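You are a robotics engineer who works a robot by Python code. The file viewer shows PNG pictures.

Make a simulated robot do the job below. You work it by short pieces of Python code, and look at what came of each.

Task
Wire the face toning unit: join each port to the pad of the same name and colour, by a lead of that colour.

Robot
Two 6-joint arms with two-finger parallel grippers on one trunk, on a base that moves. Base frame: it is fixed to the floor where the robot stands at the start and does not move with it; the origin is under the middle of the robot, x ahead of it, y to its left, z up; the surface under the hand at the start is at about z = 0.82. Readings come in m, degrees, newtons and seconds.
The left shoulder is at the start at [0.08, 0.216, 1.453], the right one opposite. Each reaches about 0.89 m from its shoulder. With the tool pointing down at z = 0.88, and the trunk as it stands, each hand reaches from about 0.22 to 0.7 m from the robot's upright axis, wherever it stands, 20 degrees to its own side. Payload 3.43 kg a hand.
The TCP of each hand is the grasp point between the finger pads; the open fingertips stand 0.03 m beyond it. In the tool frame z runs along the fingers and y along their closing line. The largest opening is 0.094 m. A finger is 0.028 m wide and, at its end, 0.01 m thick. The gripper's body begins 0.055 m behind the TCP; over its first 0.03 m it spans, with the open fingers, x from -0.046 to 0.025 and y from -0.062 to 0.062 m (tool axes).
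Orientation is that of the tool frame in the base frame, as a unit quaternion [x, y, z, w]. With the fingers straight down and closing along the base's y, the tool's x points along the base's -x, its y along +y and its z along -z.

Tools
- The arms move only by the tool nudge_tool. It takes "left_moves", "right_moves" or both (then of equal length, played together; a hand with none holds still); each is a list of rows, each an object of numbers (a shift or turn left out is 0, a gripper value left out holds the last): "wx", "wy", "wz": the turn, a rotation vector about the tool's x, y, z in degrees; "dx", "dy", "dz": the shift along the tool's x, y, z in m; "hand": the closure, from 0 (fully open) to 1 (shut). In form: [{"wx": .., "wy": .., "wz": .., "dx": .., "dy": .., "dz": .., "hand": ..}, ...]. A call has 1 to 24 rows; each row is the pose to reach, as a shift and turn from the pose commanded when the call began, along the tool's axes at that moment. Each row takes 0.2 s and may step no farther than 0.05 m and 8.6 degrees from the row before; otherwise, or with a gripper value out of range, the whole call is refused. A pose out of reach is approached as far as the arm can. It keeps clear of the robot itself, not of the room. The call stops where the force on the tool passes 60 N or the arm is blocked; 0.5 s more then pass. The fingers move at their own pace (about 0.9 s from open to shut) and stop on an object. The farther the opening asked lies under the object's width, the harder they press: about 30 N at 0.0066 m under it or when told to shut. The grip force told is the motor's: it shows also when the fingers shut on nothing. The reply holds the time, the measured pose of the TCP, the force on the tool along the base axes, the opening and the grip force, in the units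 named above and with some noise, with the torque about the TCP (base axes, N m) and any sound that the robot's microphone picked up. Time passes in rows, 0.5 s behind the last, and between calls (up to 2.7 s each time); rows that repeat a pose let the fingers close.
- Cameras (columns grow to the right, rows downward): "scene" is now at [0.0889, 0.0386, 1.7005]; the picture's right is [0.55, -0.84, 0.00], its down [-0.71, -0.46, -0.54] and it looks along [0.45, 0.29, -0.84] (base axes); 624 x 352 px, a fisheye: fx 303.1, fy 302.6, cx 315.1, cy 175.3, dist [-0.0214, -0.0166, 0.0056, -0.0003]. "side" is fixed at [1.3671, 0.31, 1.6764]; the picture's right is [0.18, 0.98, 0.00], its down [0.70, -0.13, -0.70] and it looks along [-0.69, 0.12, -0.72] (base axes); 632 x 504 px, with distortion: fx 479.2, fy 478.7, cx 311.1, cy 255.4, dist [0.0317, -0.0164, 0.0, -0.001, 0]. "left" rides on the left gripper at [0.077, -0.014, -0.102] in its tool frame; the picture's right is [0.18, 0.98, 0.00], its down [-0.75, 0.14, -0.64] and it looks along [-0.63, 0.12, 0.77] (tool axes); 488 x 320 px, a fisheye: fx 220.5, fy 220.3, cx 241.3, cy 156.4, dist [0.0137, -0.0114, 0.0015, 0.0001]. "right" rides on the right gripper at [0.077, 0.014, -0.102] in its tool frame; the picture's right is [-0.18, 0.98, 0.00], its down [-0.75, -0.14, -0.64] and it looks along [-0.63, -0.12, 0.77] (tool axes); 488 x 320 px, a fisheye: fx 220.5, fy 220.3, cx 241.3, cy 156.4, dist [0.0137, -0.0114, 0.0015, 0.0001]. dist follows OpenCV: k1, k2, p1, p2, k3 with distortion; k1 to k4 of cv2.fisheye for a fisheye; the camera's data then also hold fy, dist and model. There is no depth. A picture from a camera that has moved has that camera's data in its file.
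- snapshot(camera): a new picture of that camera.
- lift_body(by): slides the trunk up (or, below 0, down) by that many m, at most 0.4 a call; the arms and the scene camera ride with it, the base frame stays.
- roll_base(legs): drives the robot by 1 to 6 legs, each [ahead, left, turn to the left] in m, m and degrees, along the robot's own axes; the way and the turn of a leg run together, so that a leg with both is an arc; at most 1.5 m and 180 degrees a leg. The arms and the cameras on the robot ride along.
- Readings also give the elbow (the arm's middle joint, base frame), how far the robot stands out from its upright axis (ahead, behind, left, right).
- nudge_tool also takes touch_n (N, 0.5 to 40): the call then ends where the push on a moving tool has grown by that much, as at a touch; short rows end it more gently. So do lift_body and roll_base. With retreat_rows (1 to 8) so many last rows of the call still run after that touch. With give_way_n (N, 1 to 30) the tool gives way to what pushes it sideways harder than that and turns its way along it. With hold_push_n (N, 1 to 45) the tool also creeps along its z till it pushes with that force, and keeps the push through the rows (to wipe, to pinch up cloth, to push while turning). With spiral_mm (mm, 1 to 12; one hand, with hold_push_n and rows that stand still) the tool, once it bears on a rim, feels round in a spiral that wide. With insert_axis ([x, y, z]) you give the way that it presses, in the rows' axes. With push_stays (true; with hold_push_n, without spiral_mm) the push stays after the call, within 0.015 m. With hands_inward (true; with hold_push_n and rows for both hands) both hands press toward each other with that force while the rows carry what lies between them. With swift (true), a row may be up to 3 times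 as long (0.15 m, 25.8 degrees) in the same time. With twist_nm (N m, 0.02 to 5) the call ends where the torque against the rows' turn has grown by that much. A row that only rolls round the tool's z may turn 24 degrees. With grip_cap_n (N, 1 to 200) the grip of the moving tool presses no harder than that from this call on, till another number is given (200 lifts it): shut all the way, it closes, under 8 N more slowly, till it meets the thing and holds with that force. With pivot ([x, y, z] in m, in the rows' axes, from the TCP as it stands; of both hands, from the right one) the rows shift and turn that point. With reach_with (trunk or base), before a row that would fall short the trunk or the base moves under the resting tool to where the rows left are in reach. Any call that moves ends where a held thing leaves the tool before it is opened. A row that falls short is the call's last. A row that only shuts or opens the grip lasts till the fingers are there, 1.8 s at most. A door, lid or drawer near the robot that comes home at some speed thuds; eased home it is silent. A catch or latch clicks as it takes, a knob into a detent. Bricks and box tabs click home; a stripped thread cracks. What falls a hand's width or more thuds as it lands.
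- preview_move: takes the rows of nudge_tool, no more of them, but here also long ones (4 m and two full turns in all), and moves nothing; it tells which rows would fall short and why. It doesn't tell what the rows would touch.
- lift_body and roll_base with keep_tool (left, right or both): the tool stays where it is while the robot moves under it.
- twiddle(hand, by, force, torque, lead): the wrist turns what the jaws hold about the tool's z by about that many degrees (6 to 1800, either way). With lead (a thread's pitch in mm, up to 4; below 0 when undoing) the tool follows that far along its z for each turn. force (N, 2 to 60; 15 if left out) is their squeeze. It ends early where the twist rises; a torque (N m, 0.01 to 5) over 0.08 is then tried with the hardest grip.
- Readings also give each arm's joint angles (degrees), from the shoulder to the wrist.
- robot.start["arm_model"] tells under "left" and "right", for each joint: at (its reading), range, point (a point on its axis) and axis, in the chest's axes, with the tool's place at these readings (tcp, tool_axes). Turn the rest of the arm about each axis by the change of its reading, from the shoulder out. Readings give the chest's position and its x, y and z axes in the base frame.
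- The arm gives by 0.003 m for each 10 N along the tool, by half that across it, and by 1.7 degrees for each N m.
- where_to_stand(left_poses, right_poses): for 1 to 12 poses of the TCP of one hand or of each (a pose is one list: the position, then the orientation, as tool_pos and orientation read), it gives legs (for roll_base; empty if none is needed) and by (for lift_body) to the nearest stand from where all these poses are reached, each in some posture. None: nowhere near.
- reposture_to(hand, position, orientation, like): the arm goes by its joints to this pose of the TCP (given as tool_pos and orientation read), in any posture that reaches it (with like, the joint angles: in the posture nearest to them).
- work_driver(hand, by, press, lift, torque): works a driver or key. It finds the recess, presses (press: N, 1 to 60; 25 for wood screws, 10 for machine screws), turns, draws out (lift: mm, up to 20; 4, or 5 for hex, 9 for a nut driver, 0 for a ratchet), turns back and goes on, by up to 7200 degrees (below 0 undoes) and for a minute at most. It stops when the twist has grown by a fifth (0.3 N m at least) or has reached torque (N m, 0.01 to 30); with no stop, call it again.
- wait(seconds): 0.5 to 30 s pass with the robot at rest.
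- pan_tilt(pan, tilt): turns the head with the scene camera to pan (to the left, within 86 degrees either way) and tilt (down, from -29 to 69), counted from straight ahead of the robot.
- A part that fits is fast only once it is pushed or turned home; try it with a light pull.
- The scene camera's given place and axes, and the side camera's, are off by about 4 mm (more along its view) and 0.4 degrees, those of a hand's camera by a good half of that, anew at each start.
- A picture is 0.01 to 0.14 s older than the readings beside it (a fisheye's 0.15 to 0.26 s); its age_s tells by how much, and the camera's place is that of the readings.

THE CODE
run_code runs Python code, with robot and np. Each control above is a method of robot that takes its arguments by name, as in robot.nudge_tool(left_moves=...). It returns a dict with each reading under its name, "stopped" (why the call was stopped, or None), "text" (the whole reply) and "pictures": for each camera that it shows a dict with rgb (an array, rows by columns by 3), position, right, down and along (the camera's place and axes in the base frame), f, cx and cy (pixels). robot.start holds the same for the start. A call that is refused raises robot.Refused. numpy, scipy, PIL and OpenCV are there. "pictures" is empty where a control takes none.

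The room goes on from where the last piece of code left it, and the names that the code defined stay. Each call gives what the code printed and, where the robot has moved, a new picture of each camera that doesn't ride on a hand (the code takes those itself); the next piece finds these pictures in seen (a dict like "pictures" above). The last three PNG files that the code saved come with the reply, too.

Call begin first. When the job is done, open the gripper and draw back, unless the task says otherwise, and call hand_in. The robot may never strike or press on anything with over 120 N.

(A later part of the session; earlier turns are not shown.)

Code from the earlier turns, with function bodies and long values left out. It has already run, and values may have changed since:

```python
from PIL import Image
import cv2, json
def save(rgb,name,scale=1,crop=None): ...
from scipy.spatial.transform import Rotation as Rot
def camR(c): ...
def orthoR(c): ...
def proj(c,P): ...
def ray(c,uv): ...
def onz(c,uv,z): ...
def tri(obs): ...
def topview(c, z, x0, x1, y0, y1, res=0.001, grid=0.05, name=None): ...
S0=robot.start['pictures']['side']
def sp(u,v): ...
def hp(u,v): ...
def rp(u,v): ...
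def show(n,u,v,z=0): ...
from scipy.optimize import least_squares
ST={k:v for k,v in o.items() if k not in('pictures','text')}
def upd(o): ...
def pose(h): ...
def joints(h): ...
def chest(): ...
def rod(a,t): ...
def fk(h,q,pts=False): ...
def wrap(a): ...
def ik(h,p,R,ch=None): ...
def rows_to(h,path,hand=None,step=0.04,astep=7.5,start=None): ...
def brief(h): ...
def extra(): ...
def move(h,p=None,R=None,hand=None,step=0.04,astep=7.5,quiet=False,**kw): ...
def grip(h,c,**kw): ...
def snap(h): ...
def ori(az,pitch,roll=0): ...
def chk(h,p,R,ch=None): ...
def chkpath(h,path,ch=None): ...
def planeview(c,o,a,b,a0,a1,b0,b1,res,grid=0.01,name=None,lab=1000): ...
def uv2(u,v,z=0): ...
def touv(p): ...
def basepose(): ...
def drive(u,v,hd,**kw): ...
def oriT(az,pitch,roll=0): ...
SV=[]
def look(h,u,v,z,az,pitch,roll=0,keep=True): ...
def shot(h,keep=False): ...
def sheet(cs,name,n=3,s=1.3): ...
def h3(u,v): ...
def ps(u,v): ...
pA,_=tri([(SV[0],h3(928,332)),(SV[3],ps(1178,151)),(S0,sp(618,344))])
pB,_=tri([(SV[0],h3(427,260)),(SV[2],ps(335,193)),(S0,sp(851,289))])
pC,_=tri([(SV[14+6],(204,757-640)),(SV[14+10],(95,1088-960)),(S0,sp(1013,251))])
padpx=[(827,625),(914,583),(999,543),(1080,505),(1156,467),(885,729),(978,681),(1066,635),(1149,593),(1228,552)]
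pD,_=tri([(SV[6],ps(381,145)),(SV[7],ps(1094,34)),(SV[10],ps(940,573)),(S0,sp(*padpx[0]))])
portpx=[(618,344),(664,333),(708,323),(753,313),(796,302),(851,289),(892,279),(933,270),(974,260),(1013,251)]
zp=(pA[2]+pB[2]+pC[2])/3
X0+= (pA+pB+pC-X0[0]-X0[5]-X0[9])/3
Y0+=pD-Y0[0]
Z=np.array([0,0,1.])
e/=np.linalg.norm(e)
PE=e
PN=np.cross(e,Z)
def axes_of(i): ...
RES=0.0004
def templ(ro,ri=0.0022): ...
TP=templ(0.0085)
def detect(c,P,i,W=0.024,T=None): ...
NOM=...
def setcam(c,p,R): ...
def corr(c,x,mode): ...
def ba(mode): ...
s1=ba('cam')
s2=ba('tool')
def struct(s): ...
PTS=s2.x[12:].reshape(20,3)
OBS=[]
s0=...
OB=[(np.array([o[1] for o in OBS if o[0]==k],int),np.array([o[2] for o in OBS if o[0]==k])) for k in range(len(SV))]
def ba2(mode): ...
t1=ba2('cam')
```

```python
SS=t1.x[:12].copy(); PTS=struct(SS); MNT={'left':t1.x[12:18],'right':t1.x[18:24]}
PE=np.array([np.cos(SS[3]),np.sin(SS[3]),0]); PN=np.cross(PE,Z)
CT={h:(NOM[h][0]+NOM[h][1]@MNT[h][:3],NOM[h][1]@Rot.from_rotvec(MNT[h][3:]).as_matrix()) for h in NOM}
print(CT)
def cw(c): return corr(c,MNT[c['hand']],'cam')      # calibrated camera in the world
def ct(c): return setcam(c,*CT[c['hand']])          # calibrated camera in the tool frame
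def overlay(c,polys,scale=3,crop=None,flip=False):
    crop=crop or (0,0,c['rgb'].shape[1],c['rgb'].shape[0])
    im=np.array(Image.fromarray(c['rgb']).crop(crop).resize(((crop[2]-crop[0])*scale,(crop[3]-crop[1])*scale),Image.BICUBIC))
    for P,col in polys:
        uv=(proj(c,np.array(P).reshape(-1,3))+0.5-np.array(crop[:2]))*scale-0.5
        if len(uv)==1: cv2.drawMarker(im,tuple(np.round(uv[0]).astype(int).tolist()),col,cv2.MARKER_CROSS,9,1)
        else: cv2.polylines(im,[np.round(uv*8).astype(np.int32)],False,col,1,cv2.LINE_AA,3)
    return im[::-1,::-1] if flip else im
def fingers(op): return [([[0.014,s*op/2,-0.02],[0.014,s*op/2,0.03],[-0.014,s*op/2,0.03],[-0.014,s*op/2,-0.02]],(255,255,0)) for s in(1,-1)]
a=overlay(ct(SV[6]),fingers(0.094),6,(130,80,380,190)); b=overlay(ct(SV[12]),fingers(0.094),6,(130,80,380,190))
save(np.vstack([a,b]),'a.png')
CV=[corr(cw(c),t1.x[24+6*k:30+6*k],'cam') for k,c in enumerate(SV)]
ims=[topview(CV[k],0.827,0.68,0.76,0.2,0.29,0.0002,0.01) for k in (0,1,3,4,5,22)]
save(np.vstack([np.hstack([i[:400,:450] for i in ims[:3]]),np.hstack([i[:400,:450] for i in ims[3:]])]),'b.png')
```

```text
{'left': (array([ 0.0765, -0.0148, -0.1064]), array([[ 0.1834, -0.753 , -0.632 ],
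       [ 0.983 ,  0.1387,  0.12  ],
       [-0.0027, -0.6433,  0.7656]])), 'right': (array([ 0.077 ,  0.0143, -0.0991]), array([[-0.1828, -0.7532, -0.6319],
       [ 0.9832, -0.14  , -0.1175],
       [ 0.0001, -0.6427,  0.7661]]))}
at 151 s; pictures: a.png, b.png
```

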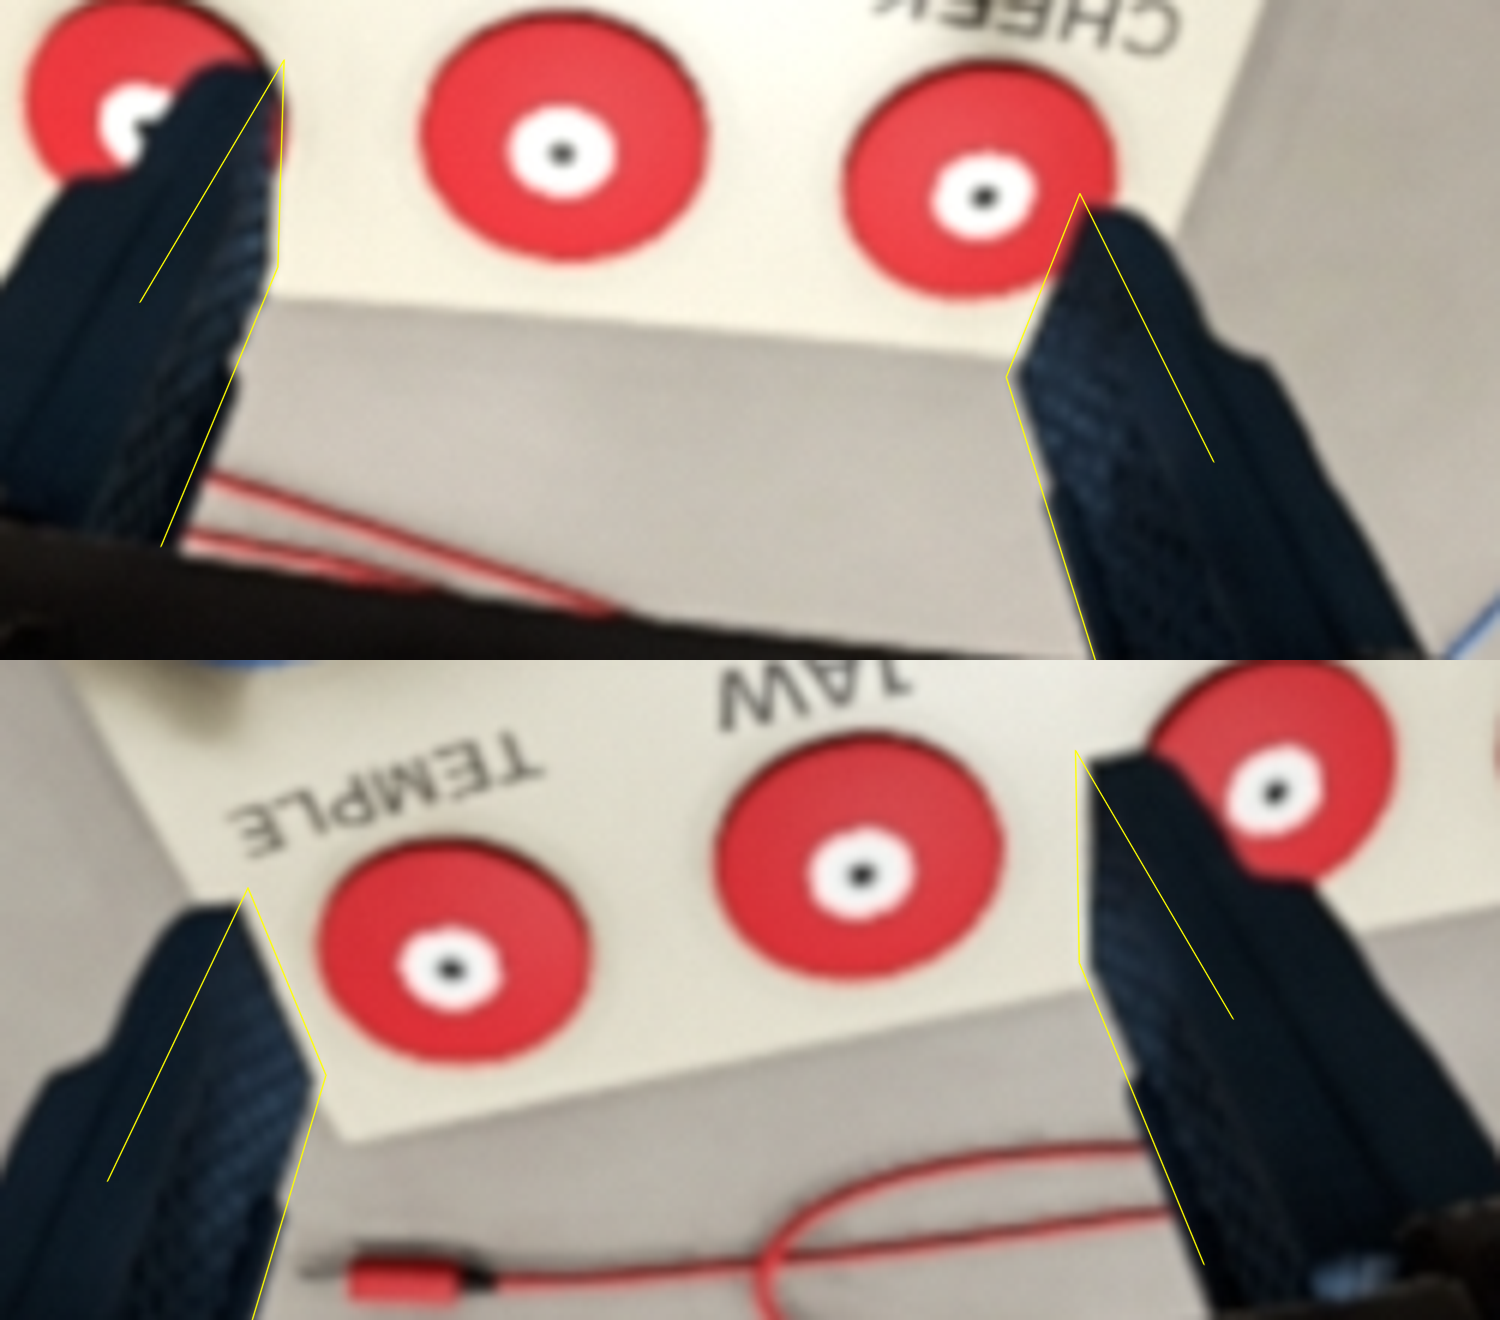

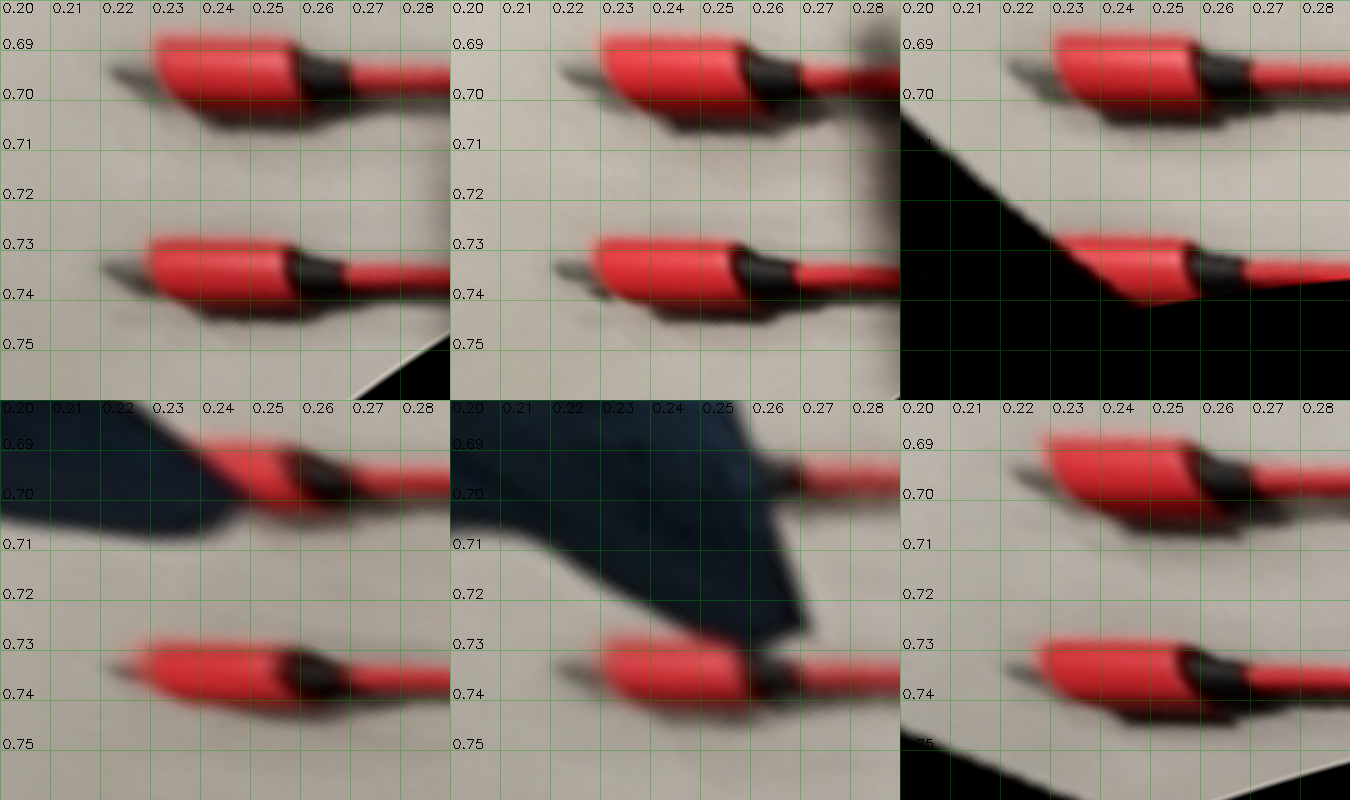

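```python
PL=dict(r=0.006,L=0.026,pin=0.012,rp=0.002,boot=0.010,rb0=0.0045,rb1=0.003)
_th=np.linspace(0,2*np.pi,20,endpoint=False)
def ring(c,d,r):
    a=np.cross(d,[0.3,0.5,0.81]); a/=np.linalg.norm(a); b=np.cross(d,a)
    return c+r*(np.cos(_th)[:,None]*a+np.sin(_th)[:,None]*b)
def parts(F,d,D=None):
    D=D or PL   # F: centre of the body's front face, d: pin direction
    return (np.vstack([ring(F,d,D['r']),ring(F-d*D['L'],d,D['r'])]),np.vstack([ring(F-d*D['L'],d,D['rb0']),ring(F-d*(D['L']+D['boot']),d,D['rb1'])]),np.vstack([ring(F,d,D['rp']),ring(F+d*D['pin'],d,D['rp'])]))
def sdhull(uv,G):
    H=uv[cv2.convexHull(uv.astype(np.float32),returnPoints=False)[:,0]]; E=np.roll(H,-1,0)-H
    N=np.stack([E[:,1],-E[:,0]],1); N/=np.linalg.norm(N,axis=1)[:,None]+1e-12
    if ((H.mean(0)-H[0])@N[0])>0: N=-N
    return (G@N.T-(H*N).sum(1)).max(1)
def colmask(rgb,col):
    f=rgb.astype(np.float32)
    if col=='r': m=(f[...,0]-f[...,1:].max(2))/(f[...,0]+25); return np.clip((m-0.08)/0.42,0,1)
    m=(f[...,2]-f[...,0])/(f[...,2]+25); return np.clip((m+0.04)/0.46,0,1)*np.clip((f[...,2]-45)/30,0,1)
sig=lambda x:1/(1+np.exp(np.clip(x/0.55,-30,30)))
def model(c,F,d,G,D=None):
    D=D or PL; b,bo,pi=parts(F,d,D); m=sig(sdhull(proj(c,b),G))
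    if (c['position']-(F-d*D['L']))@d<0: m=m*(1-sig(sdhull(proj(c,bo),G)))
    if (c['position']-F)@d>0: m=m*(1-sig(sdhull(proj(c,pi),G)))
    return m
def roi(c,F,d,pad):
    b,bo,pi=parts(F,d); uv=proj(c,b); lo=np.maximum(np.floor(uv.min(0)-pad),0).astype(int); hi=np.minimum(np.ceil(uv.max(0)+pad),np.array(c['rgb'].shape[1::-1])-1).astype(int)
    G=np.stack(np.meshgrid(np.arange(lo[0],hi[0]+1),np.arange(lo[1],hi[1]+1)),-1).reshape(-1,2)
    cab=np.vstack([ring(F-d*0.034,d,0.005),ring(F-d*0.06,d,0.007)])
    k=(sdhull(uv,G)<pad)&(sdhull(proj(c,cab),G)>0.5)
    return G[k]
def dirv(az,el=0): a,e=np.radians([az,el]); return np.array([np.cos(a)*np.cos(e),np.sin(a)*np.cos(e),np.sin(e)])
ZP=0.827
def fitplug(cs,F,az,col,freez=False,search=0.012):
    """plug lying level; F front face centre, az base-frame azimuth of the pin"""
    F=np.array([F[0],F[1],ZP if len(F)<3 else F[2]],float); Ms=[colmask(c['rgb'],col) for c in cs]
    if search:
        c=cs[0]; G=roi(c,F,dirv(az),25); M=Ms[0][G[:,1],G[:,0]]; best=None; d=dirv(az); n=np.cross(Z,d)
        for a in np.arange(-search,search+1e-6,0.004):
            for b in np.arange(-search,search+1e-6,0.004):
                m=model(c,F+d*a+n*b,d,G); s=((m-M)**2).sum()
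                if best is None or s<best[0]: best=(s,F+d*a+n*b)
        F=best[1]
    x=np.r_[F*1000,az]
    for pad in(7,4):
        Gs=[roi(c,x[:3]/1000,dirv(x[3]),pad) for c in cs]; z0=x[2]
        def f(x): return np.concatenate([model(c,x[:3]/1000,dirv(x[3]),G)-M[G[:,1],G[:,0]] for c,G,M in zip(cs,Gs,Ms)]+[[(x[2]-z0)*(0.1 if freez else 100)]])
        s=least_squares(f,x,diff_step=None,loss='soft_l1',f_scale=0.3,jac=lambda x:np.stack([(f(x+e*0.1)-f(x-e*0.1))/0.2 for e in np.eye(4)],1),max_nfev=25); x=s.x
    return x[:3]/1000,x[3],float(np.sqrt(np.mean(s.fun**2)))
def plugpolys(F,d,col=(0,255,0)):
    L=PL['L']; cl=lambda r:np.vstack([r,r[:1]])
    return [(cl(ring(F,d,PL['r'])),col),(cl(ring(F-d*L,d,PL['r'])),col),(cl(ring(F+d*PL['pin'],d,PL['rp'])),(255,255,0)),([F-d*(L+PL['boot'])],(255,255,0))]
def zoom(c,P,polys,half=36,scale=7,flip=False):
    u,v=np.round(proj(c,P)).astype(int); return overlay(c,polys,scale,(int(u-half),int(v-half),int(u+half),int(v+half)),flip)
ks=(0,1,4,20,22); 
for F0 in([0.695,0.233],[0.735,0.232]):
    cs=[CV[k] for k in ((0,1,3,22) if F0[0]<0.7 else (0,1,4,22))]
    F,az,e=fitplug(cs,F0,-90,'r',True); print(F,az,e)
    Ms=[colmask(c['rgb'],'r') for c in cs]; Gs=[roi(c,F,dirv(az),4) for c in cs]
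    def f(x):
        D=dict(PL,r=x[4]/1000,L=x[5]/1000,rb0=x[6]/1000)
        return np.concatenate([model(c,x[:3]/1000,dirv(x[3]),G,D)-M[G[:,1],G[:,0]] for c,G,M in zip(cs,Gs,Ms)])
    s=least_squares(f,np.r_[F*1000,az,6,26,4.5],jac=lambda x:np.stack([(f(x+e*0.1)-f(x-e*0.1))/0.2 for e in np.eye(7)],1)); print(s.x,np.sqrt(np.mean(s.fun**2)))
    save(np.hstack([zoom(c,F-dirv(az)*0.012,plugpolys(F,dirv(az)),34,7) for c in cs]),'a.png' if F0[0]<0.7 else 'b.png')
```

```text
[0.6964 0.2375 0.8278] -89.8094287932153 0.15750801596992062
[690.816  231.1633 821.9136 -91.8875   6.6348  31.4658   8.1827] 0.09411120702235701
[0.7353 0.2363 0.8275] -91.11036164960963 0.17920057721004926
[732.0127 229.9147 822.0891 -92.1656   6.7447  31.3919   7.389 ] 0.11678005678658485
at 151 s; pictures: a.png, b.png
```

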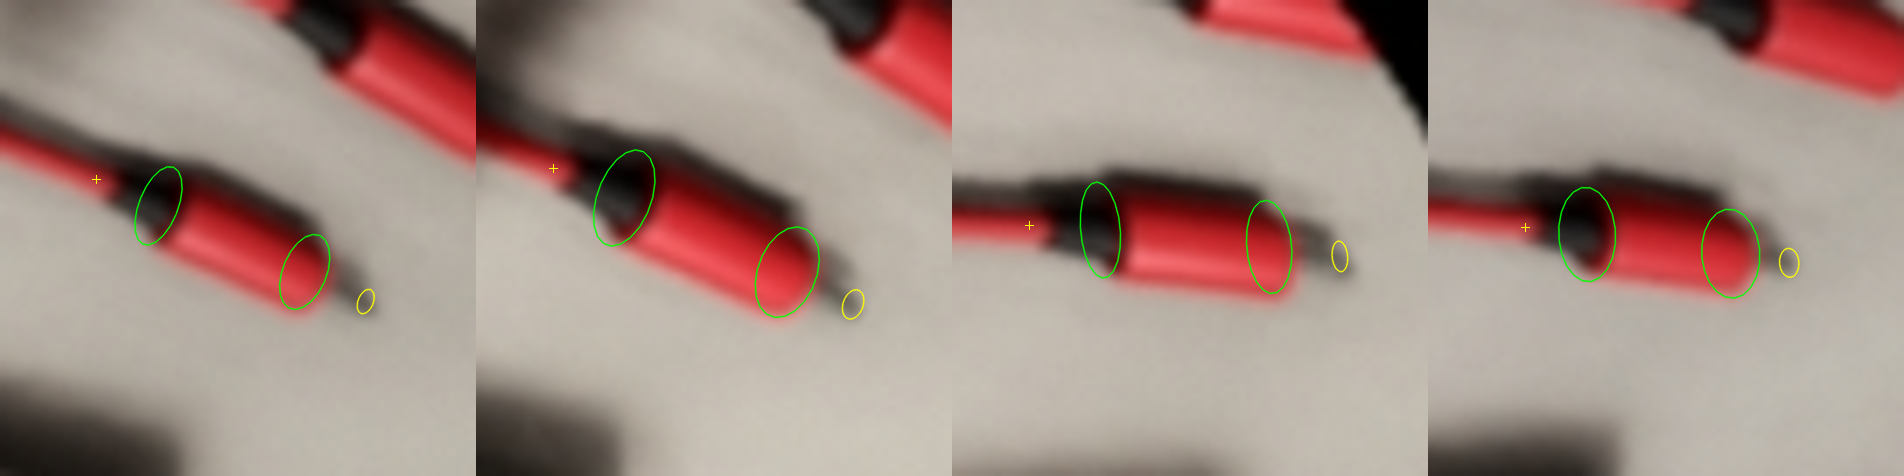

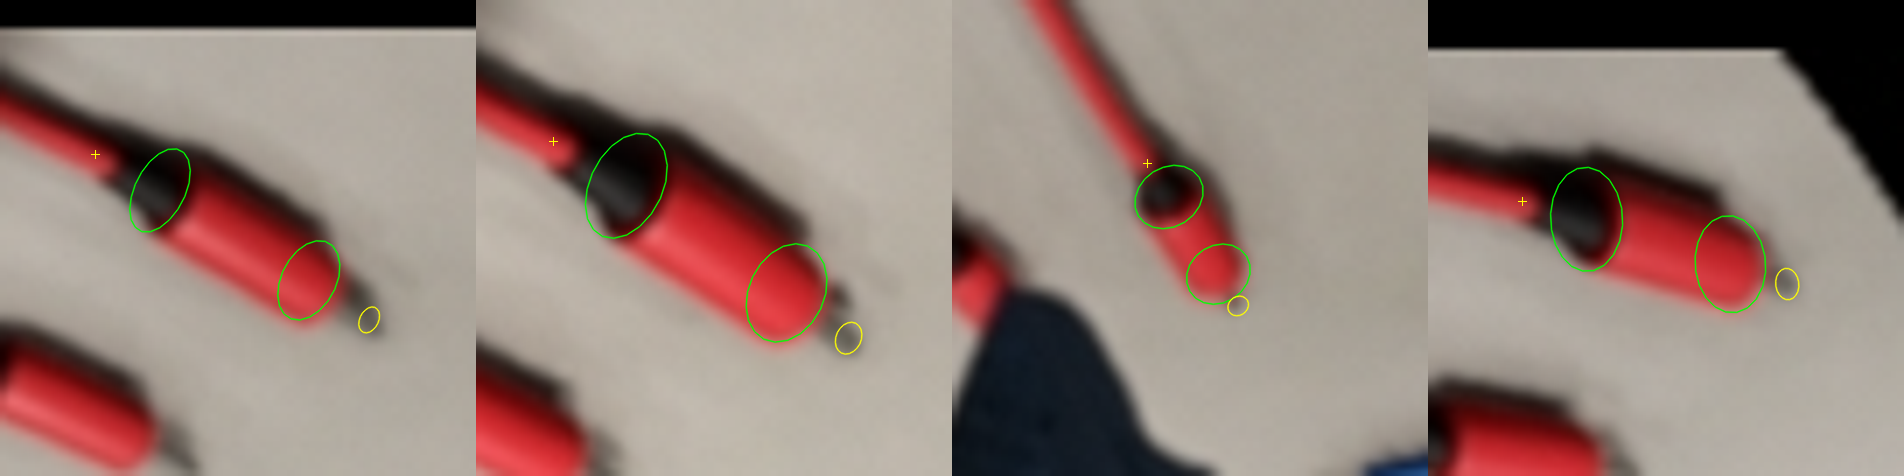

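```python
ZT=0.821
NAMES=['BROW','TEMPLE','CHEEK','JAW','NECK']
PORT={('r',n):i for i,n in enumerate(NAMES)}; PORT.update({('b',n):5+i for i,n in enumerate(NAMES)})
PAD={('r',n):10+i for i,n in enumerate(['CHEEK','NECK','BROW','JAW','TEMPLE'])}; PAD.update({('b',n):15+i for i,n in enumerate(['JAW','BROW','NECK','TEMPLE','CHEEK'])})
PAZ=np.degrees(np.arctan2(-PN[1],-PN[0]))%360
def grasp(F,az,th,roll,m=0.002,clr=0.001):
    R=ori(az,th,roll); d=dirv(az); s=1 if abs(roll)<90 else -1
    A=R@np.array([0.014*s,0,0.03]); B=R@np.array([-0.014*s,0,0.03])
    p=np.array(F,float)-d*m-B; p[2]=ZT+clr-A[2]
    return p,R,R.T@(np.array(F)-p),R.T@d     # pose, plug face and pin direction in the tool frame
def chat(u,v,hd,z):
    return uv2(u,v,z),Rot.from_euler('z',hd+13.6,degrees=True).as_matrix()
print('ports',[np.round(touv(PTS[i]),3) for i in(0,9)],PAZ-13.6); print('pads',[np.round(touv(PTS[i]),3) for i in(10,14,15,19)])
Fa,Fb=np.array([0.696,0.236,ZP]),np.array([0.735,0.235,ZP])
pa,Ra,fa,da=grasp(Fa,270,70,0); pb,Rb,fb,db=grasp(Fb,269,42,180); print(fa,da,fb,db)
Rp=ori(PAZ,70,0); pp=PTS[0]-Rp@fa
for z in(1.25,1.32,1.4):
    ch=chat(1.45,0.28,180,z); print(z)
    print(' L pick',chk('left',pa,Ra,ch),' L port',chk('left',pp,Rp,ch))
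    Rq=oriT(180,48,0); print(' R pick',chk('right',pb,Rb,ch),' R pad',chk('right',PTS[12]-Rq@fb,Rq,ch),Rq@db)
# half-widths of the gripper body from the picture
c=ct(SV[6]); save(planeview(c,[0.023,0,0],[0,1,0],[0,0,1],-0.08,0.08,-0.13,-0.03,0.0002),'a.png')
```

```text
ports [array([0.665, 0.083, 0.859]), array([0.698, 0.427, 0.859])] 174.5587906078662
pads [array([0.959, 0.145, 0.848]), array([0.936, 0.423, 0.848]), array([1.043, 0.151, 0.848]), array([1.02 , 0.43 , 0.848])]
[-0.0143  0.      0.035 ] [-0.9397  0.      0.342 ] [0.0036 0.     0.0421] [0.6691 0.     0.7431]
1.25
 L pick (np.float64(20.6), array([ -9.,  51.,   0.,  46., -20., -94.,  83.]))  L port (np.float64(30.2), array([ -1.,  48.,   0.,  57.,   2., -85.,  -4.]))
 R pick (np.float64(37.6), array([-25.,  48.,   0.,  40.,  41., -60., 118.]))  R pad (np.float64(25.6), array([-39.,   2.,   0., 121., -25., -89.,  32.])) [-0. -0. -1.]
1.32
 L pick (np.float64(22.8), array([ -9.,  55.,   0.,  25., -20., -79.,  89.]))  L port (np.float64(42.2), array([ -1.,  47.,   0.,  46.,   2., -73.,  -5.]))
 R pick None  R pad (np.float64(34.6), array([-39.,  -2.,   0., 112., -26., -77.,  37.])) [-0. -0. -1.]
1.4
 L pick None  L port None
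 R pick None  R pad (np.float64(47.5), array([-39.,  -3.,   0., 100., -28., -64.,  44.])) [-0. -0. -1.]
at 151 s; pictures: a.png
```

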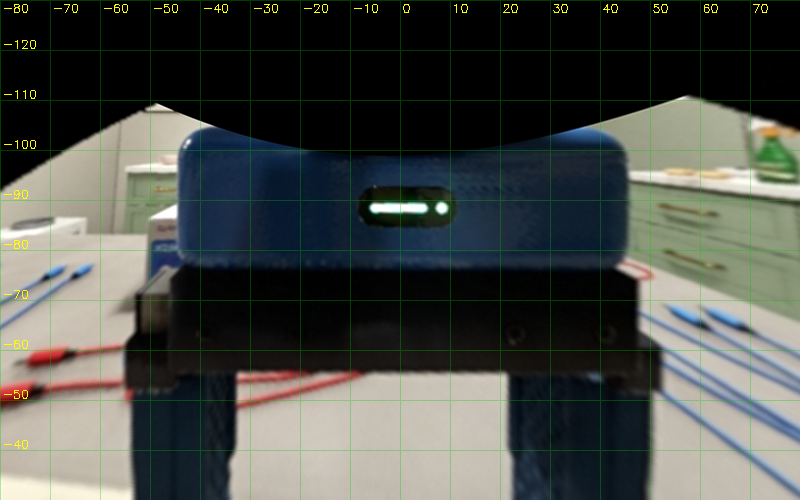

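```python
def apr(R):
    z=R[:,2]; az=np.degrees(np.arctan2(z[1],z[0])); pit=np.degrees(np.arcsin(-z[2])); M=ori(az,pit,0).T@R
    return np.array([az,pit,np.degrees(np.arctan2(M[1,0],M[0,0]))])
def plan(h,p,R,ch=None,start=None,verbose=False):
    """straight TCP line; orientation by azimuth/pitch/roll or slerp; picks the way that keeps joints in range"""
    p0,R0_=start if start is not None else pose(h); p=np.array(p,float); a0,a1=apr(R0_),apr(R); cands=[]
    ts=np.linspace(0,1,41); rv=Rot.from_matrix(R0_.T@R).as_rotvec()
    cands.append([R0_@Rot.from_rotvec(rv*t).as_matrix() for t in ts])
    if np.linalg.norm(rv)>0.35:
        for ka in(0,1):
            for kr in(0,1):
                da,dr=wrap(a1[0]-a0[0]),wrap(a1[2]-a0[2])
                if ka:
                    if abs(da)<100: continue
                    da-=360*np.sign(da)
                if kr: dr-=360*np.sign(dr)
                cands.append([ori(a0[0]+da*t,a0[1]+(a1[1]-a0[1])*t,a0[2]+dr*t) for t in ts])
    best=None
    for Rs in cands:
        q=joints(h) if start is None else ik(h,p0,R0_,ch)[0][1]; mg=999; L=0; ok=True
        for t,Ri in zip(ts[1:],Rs[1:]):
            s=ik(h,p0+(p-p0)*t,Ri,ch)
            if not s: ok=False; break
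            m,qq=min(s,key=lambda x:abs(x[1]-q).sum())
            if abs(qq-q).max()>40: ok=False; break
            L+=abs(qq-q).sum(); q=qq; mg=min(mg,m+ (3 if t<0.15 else 0))
        if ok:
            sc=min(mg,8)*100-L*0.1
            if best is None or sc>best[0]: best=(sc,mg,q,[(p0+(p-p0)*t,Ri) for t,Ri in zip(ts,Rs)])
    return best
def thin(path,step,astep):
    out=[path[0]]
    for i in range(1,len(path)):
        if i==len(path)-1: out.append(path[i]); break
        p,R=path[i+1]; q,Q=out[-1]
        if np.linalg.norm(p-q)>step or np.degrees(np.linalg.norm(Rot.from_matrix(Q.T@R).as_rotvec()))>astep: out.append(path[i])
    return out[1:]
def follow(h,path,hand=None,step=0.04,astep=7.5,**kw):
    path=list(path)
    while path:
        n=len(path)
        while len(rows_to(h,path[:n],hand,step,astep))>24 and n>1: n-=1
        rows=rows_to(h,path[:n],hand,step,astep)
        upd(robot.nudge_tool(**{h+'_moves':rows[:24]},**kw))
        if len(rows)<=24: path=path[n:]
        if ST['stopped'] or 'out of reach' in ST['text']: extra(); brief(h); return False
    return True
def go(h,p=None,R=None,hand=None,step=0.035,astep=7.5,**kw):
    p=pose(h)[0] if p is None else np.array(p,float); R=pose(h)[1] if R is None else R
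    b=plan(h,p,R)
    if b is None or b[1]<0.5: raise RuntimeError('no path %s'%(None if b is None else (b[1],b[2]),))
    if not follow(h,thin(b[3],step,astep),hand,step*1.01,astep*1.01,**kw): raise RuntimeError('stopped')
    for ln in ST['text'].split('\n'):
        if 'sound' in ln or 'heard' in ln or 'click' in ln or 'thud' in ln: print('  >>',ln)
def trunk(z,**kw):
    dz=z-ST['chest position'][2]
    if abs(dz)>0.004: upd(robot.lift_body(by=float(dz),**kw))
    if ST['stopped']: extra()
go('right',uv2(0.98,0.58,1.12),oriT(200,50))
go('left',uv2(0.98,0.05,1.12),oriT(190,50))
drive(1.45,0.28,180); trunk(1.26)
go('left',pa+[0.01,0,0.06],Ra,hand=0.66)
c=shot('left'); brief('left'); save(c['rgb'],'a.png',3)
```

```text
Traceback (most recent call last):
  File "code27", line 60, in <module>
    go('right',uv2(0.98,0.58,1.12),oriT(200,50))
    ~~^^^^^^^^^^^^^^^^^^^^^^^^^^^^^^^^^^^^^^^^^^
  File "code27", line 52, in go
    if b is None or b[1]<0.5: raise RuntimeError('no path %s'%(None if b is None else (b[1],b[2]),))
                              ^^^^^^^^^^^^^^^^^^^^^^^^^^^^^^^^^^^^^^^^^^^^^^^^^^^^^^^^^^^^^^^^^^^^^^
RuntimeError: no path (np.float64(-5.89058281401249), array([  24.547 ,   18.6091,    0.    ,  137.4025,   31.6371, -120.8906,  -19.3595]))
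at 151 s; pictures: none, as the robot has not moved
```

```python
go('right',uv2(0.90,0.58,1.10),oriT(180,40))
go('left',uv2(0.90,0.06,1.08),oriT(190,50))
drive(1.45,0.28,180); trunk(1.26)
print(touv(pose('left')[0]),touv(pose('right')[0]))
go('left',pa+[0.01,0,0.06],Ra,hand=0.66)
c=shot('left'); brief('left'); save(c['rgb'],'a.png',3)
```

```text
>> stops so far: 1
base [   1.448    0.279 -179.95 ] odo [1.3412, 0.6087, -166.3] chest [1.3419, 0.6117, 1.3331] stop None
[0.8791 0.0612 1.0064] [0.8817 0.58   1.0277]
left t 161.5 pos [0.7057, 0.2616, 0.915] F [-0.4, 0.1, 0.5] open 0.0316 grip 0.0 q [-8.8, 49.1, 0.0, 57.8, -20.4, -104.0, 79.5] stop: None
at 161 s; pictures: scene, side, a.png
```

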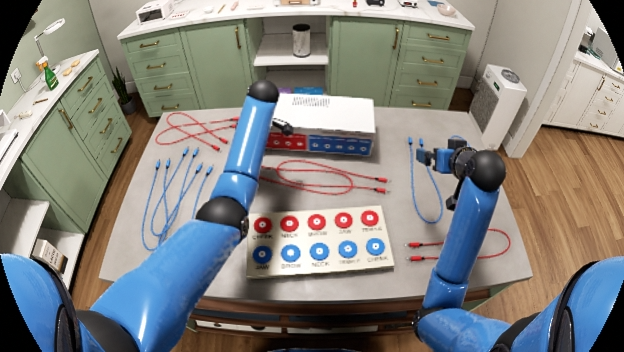

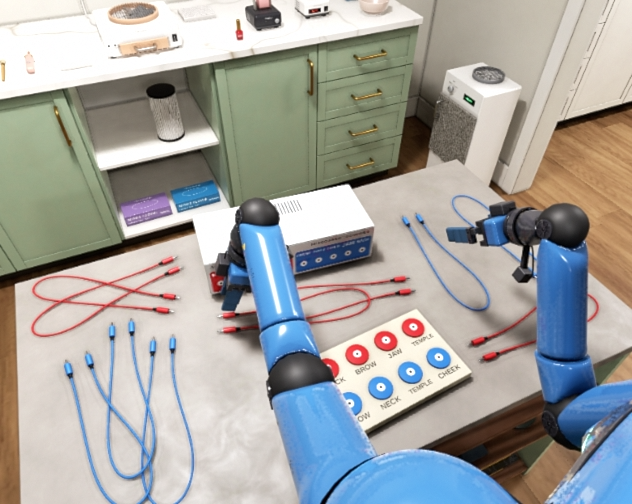

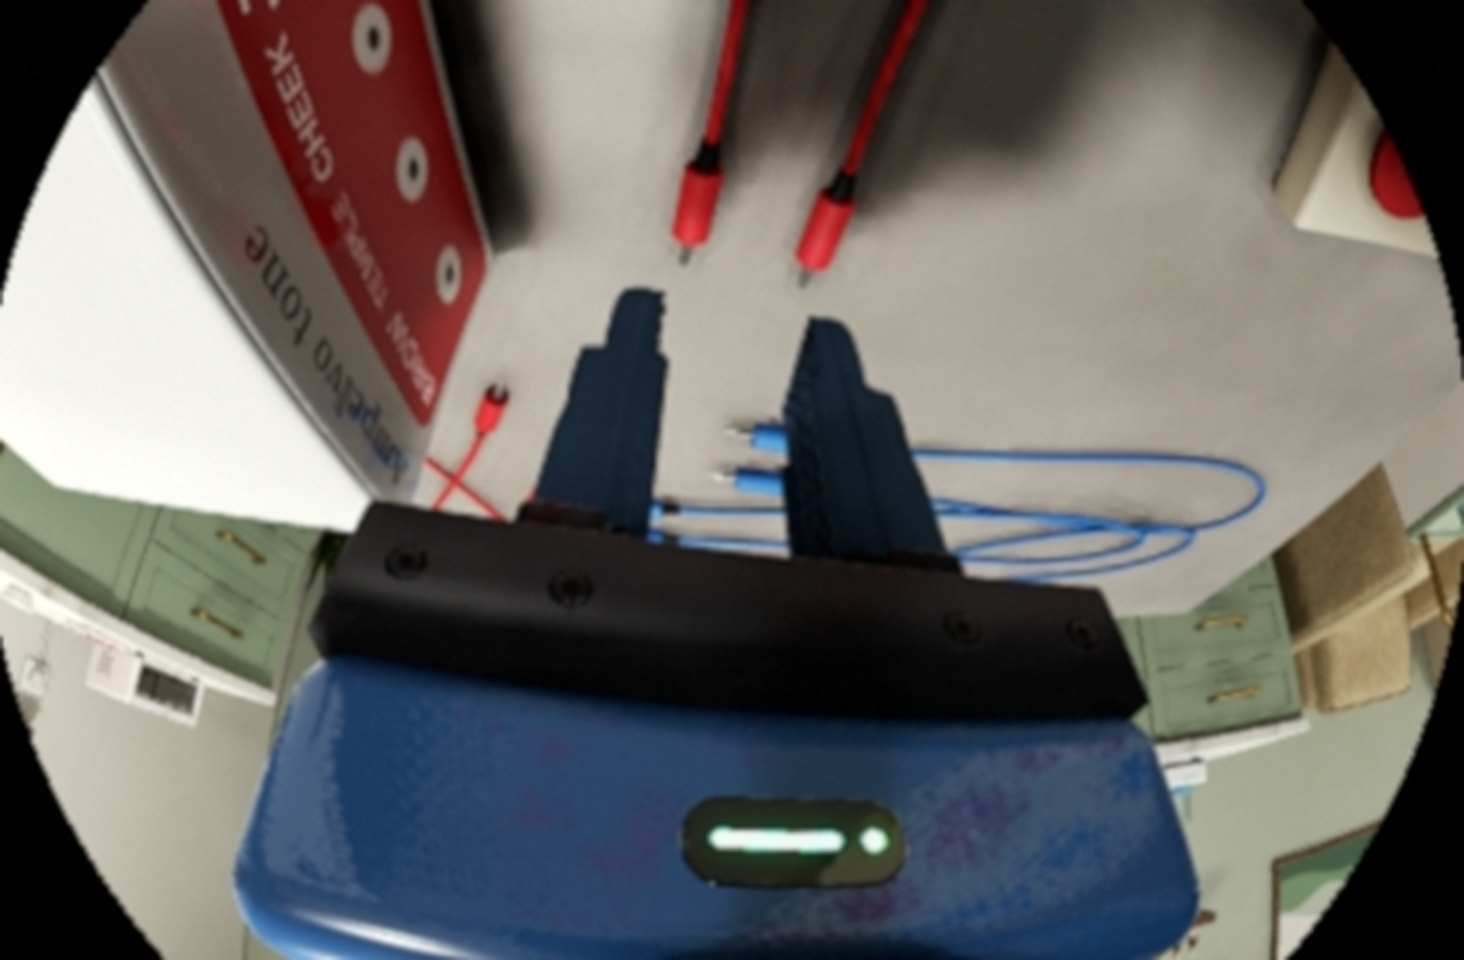

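```python
def cr(c): return setcam(c,c['tp']+c['tR']@CT[c['hand']][0],c['tR']@CT[c['hand']][1])   # via the tool reading
F,az,e=fitplug([cr(c)],Fa,270,'r'); print(F,az,e); i1=zoom(cr(c),F-dirv(az)*0.012,plugpolys(F,dirv(az)),40,8)
pa,Ra,fa,da=grasp(F,az,70,0)
go('left',pa+[0,0,0.02],Ra); c=shot('left'); brief('left')
F,az,e=fitplug([cr(c)],F,az,'r',search=0); print(F,az,e); i2=zoom(cr(c),F-dirv(az)*0.012,plugpolys(F,dirv(az)),40,8)
save(np.hstack([i1,i2]),'a.png')
```

```text
[0.6933 0.2362 0.827 ] 267.60349228653695 0.1659780783258895
left t 162.8 pos [0.694, 0.2613, 0.8744] F [-0.1, 0.2, 1.3] open 0.0316 grip 0.0 q [-8.8, 50.2, 0.0, 48.4, -19.8, -95.5, 80.4] stop: None
[0.6936 0.2369 0.827 ] 268.7696022418346 0.1729660798916962
at 163 s; pictures: scene, side, a.png
```

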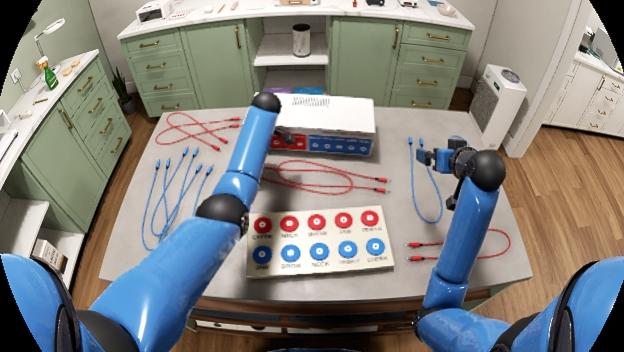

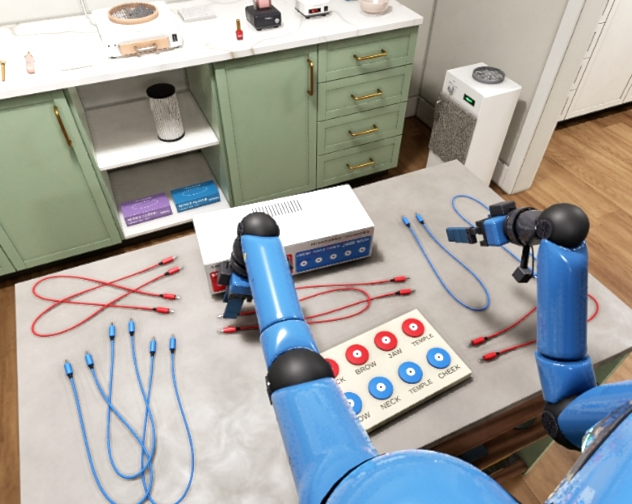

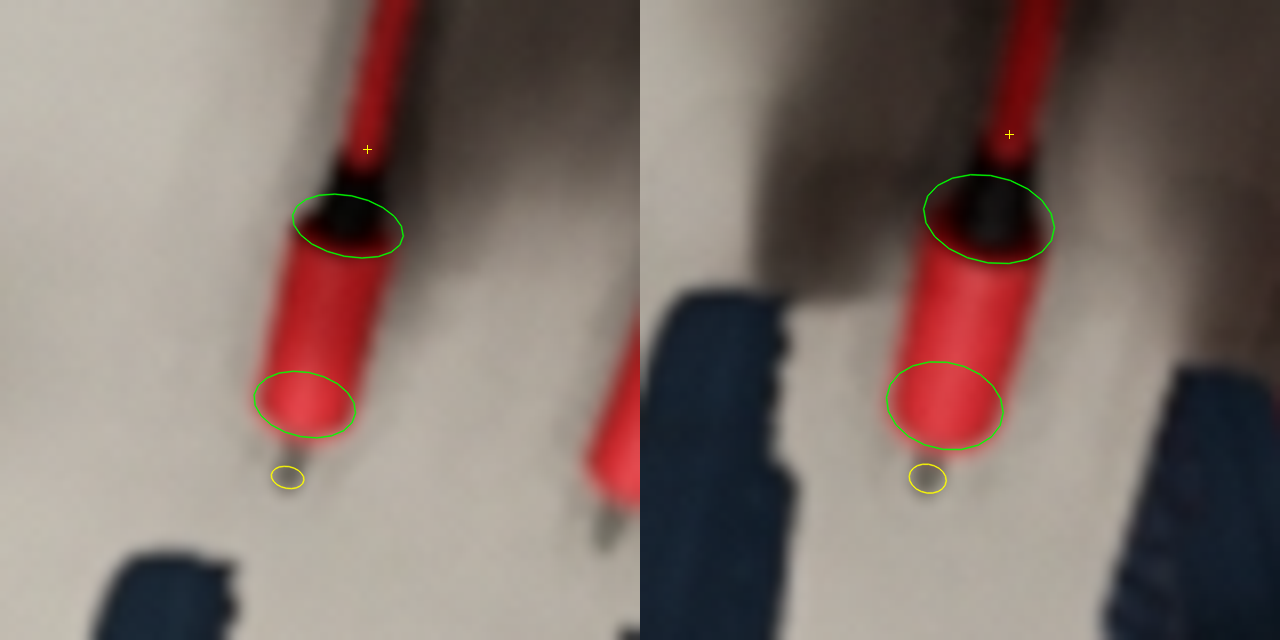

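```python
def creep(h,d,dist,step=0.0005,touch=3,**kw):
    p,R=pose(h); n=int(round(dist/step)); v=R.T@np.array(d)
    rows=[dict(dx=float(v[0]*step*i),dy=float(v[1]*step*i),dz=float(v[2]*step*i)) for i in range(1,n+1)]
    upd(robot.nudge_tool(**{h+'_moves':rows},touch_n=touch,**kw))
def shift(h,d,**kw):
    v=pose(h)[1].T@np.array(d,float); n=max(1,int(np.ceil(np.linalg.norm(v)/kw.pop('step',0.02))))
    upd(robot.nudge_tool(**{h+'_moves':[dict(dx=float(v[0]*i/n),dy=float(v[1]*i/n),dz=float(v[2]*i/n)) for i in range(1,n+1)]},**kw))
def lowest(h):
    p,R=pose(h); return min((p+R@np.array([s*0.014,0,0.03]))[2] for s in(1,-1))
pa,Ra,fa,da=grasp(F,az,70,0)
go('left',pa+[0,0,0.004],Ra,step=0.008); print(lowest('left'))
creep('left',-Z,0.010); print(ST['text']); print(lowest('left'))
```

```text
0.8265275510051043
time_s: 167.4
left_tool_pos: [0.6949, 0.263, 0.8537]
left_orientation: [0.706, 0.687, -0.124, 0.12]
left_wrist_force: [0.3, -0.2, 1.8]
left_moment: [-0.01, 0.01, 0.03]
left_opening: 0.0317
left_gripper_force: 0.1
left_joint angles: [-8.9, 50.5, 0.0, 43.9, -19.8, -92.0, 82.7]
left_elbow: [1.0175, 0.3583, 1.0625]
right_tool_pos: [0.7188, 0.7716, 1.0266]
right_orientation: [0.901, 0.109, -0.418, 0.049]
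right_wrist_force: [0.0, -0.8, 1.0]
right_moment: [-0.01, 0.02, 0.01]
right_opening: 0.0941
right_gripper_force: 0.0
right_joint angles: [14.6, 15.2, 0.0, 129.8, 11.1, -95.9, -8.4]
right_elbow: [1.0828, 0.8023, 0.9194]
left joints allow a turn about the tool's z of: [250.0, -90.0]
trunk travel left (down, up): [-0.592, 0.248]
robot x, y, heading: [1.3415, 0.6088, -166.3]
stands out: [0.761, 0.349, 0.36, 0.364]
chest position: [1.3442, 0.6127, 1.26]
chest axes: [[-0.9718, -0.236, -0.0001], [0.236, -0.9718, 0.0], [-0.0001, 0.0, 1.0]]
head pan, tilt: [0.0, 50.0]
stops so far: 1
stopped in row 17 (left hand): the force on the tool changed by as much as was asked; the commanded pose now lies on the row's line, as far along as the tool got
0.8207275460141714
at 167 s; pictures: scene, side
```

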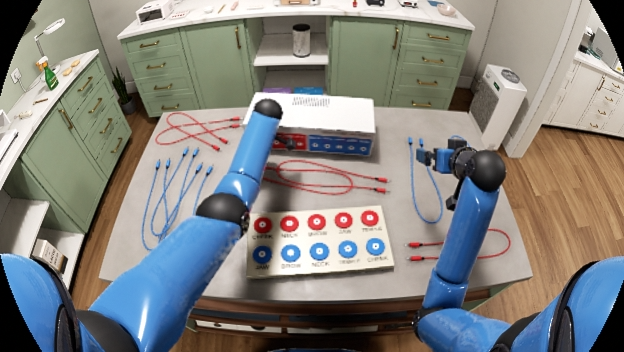

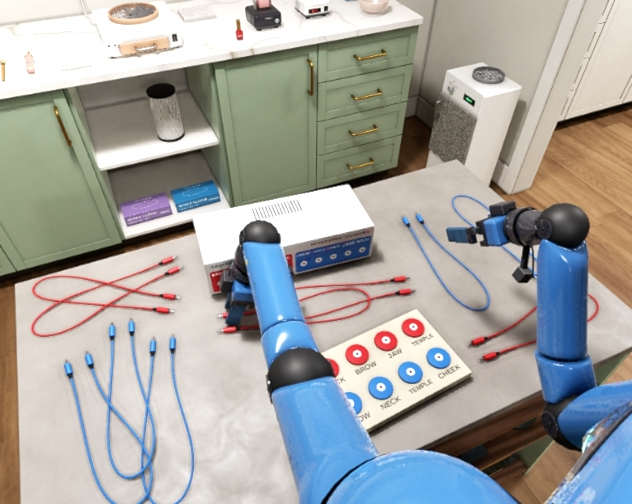

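```python
shift('left',Z*0.0009); print(lowest('left'),ST['left_wrist_force'])
c0=shot('left')
grip('left',1.0)
c1=shot('left'); brief('left'); print(lowest('left'))
p,R=pose('left'); ft=R.T@(F-p); dt=R.T@dirv(az); ft[1]=0; dt[1]=0; dt/=np.linalg.norm(dt); print(ft,dt)
shift('left',Z*0.04,step=0.01)
c2=shot('left'); brief('left')
save(np.hstack([zoom(ct(c),ft-dt*0.012,plugpolys(ft,dt),40,8) for c in(c0,c1,c2)]),'a.png'); save(c2['rgb'],'b.png',2.5)
```

```text
0.8212275460141714 [-0.3, 0.0, -0.1]
  >> left_mean force: [0.18, 0.05, 0.18] | right_mean force: [-0.23, 0.07, -0.01] | left joints allow a turn about the tool's z of: [250.0, -90.0] | stops so far: 1
left t 169.4 pos [0.6935, 0.2636, 0.8536] F [0.0, -0.3, 0.3] open 0.0106 grip 30.1 q [-8.9, 50.5, 0.0, 43.8, -19.8, -91.9, 82.7] stop: None
left t 169.9 pos [0.6936, 0.2636, 0.8535] F [-0.5, 0.1, 0.7] open 0.0106 grip 30.0 q [-8.9, 50.5, 0.0, 43.8, -19.8, -91.9, 82.7] stop: None
0.8205275510051043
[-0.0161  0.      0.034 ] [-0.9405  0.      0.3399]
left t 171.6 pos [0.6934, 0.264, 0.8934] F [0.5, 0.4, 0.3] open 0.0106 grip 30.1 q [-9.0, 50.8, 0.0, 50.6, -20.0, -98.5, 80.4] stop: None
at 172 s; pictures: scene, side, a.png, b.png
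```

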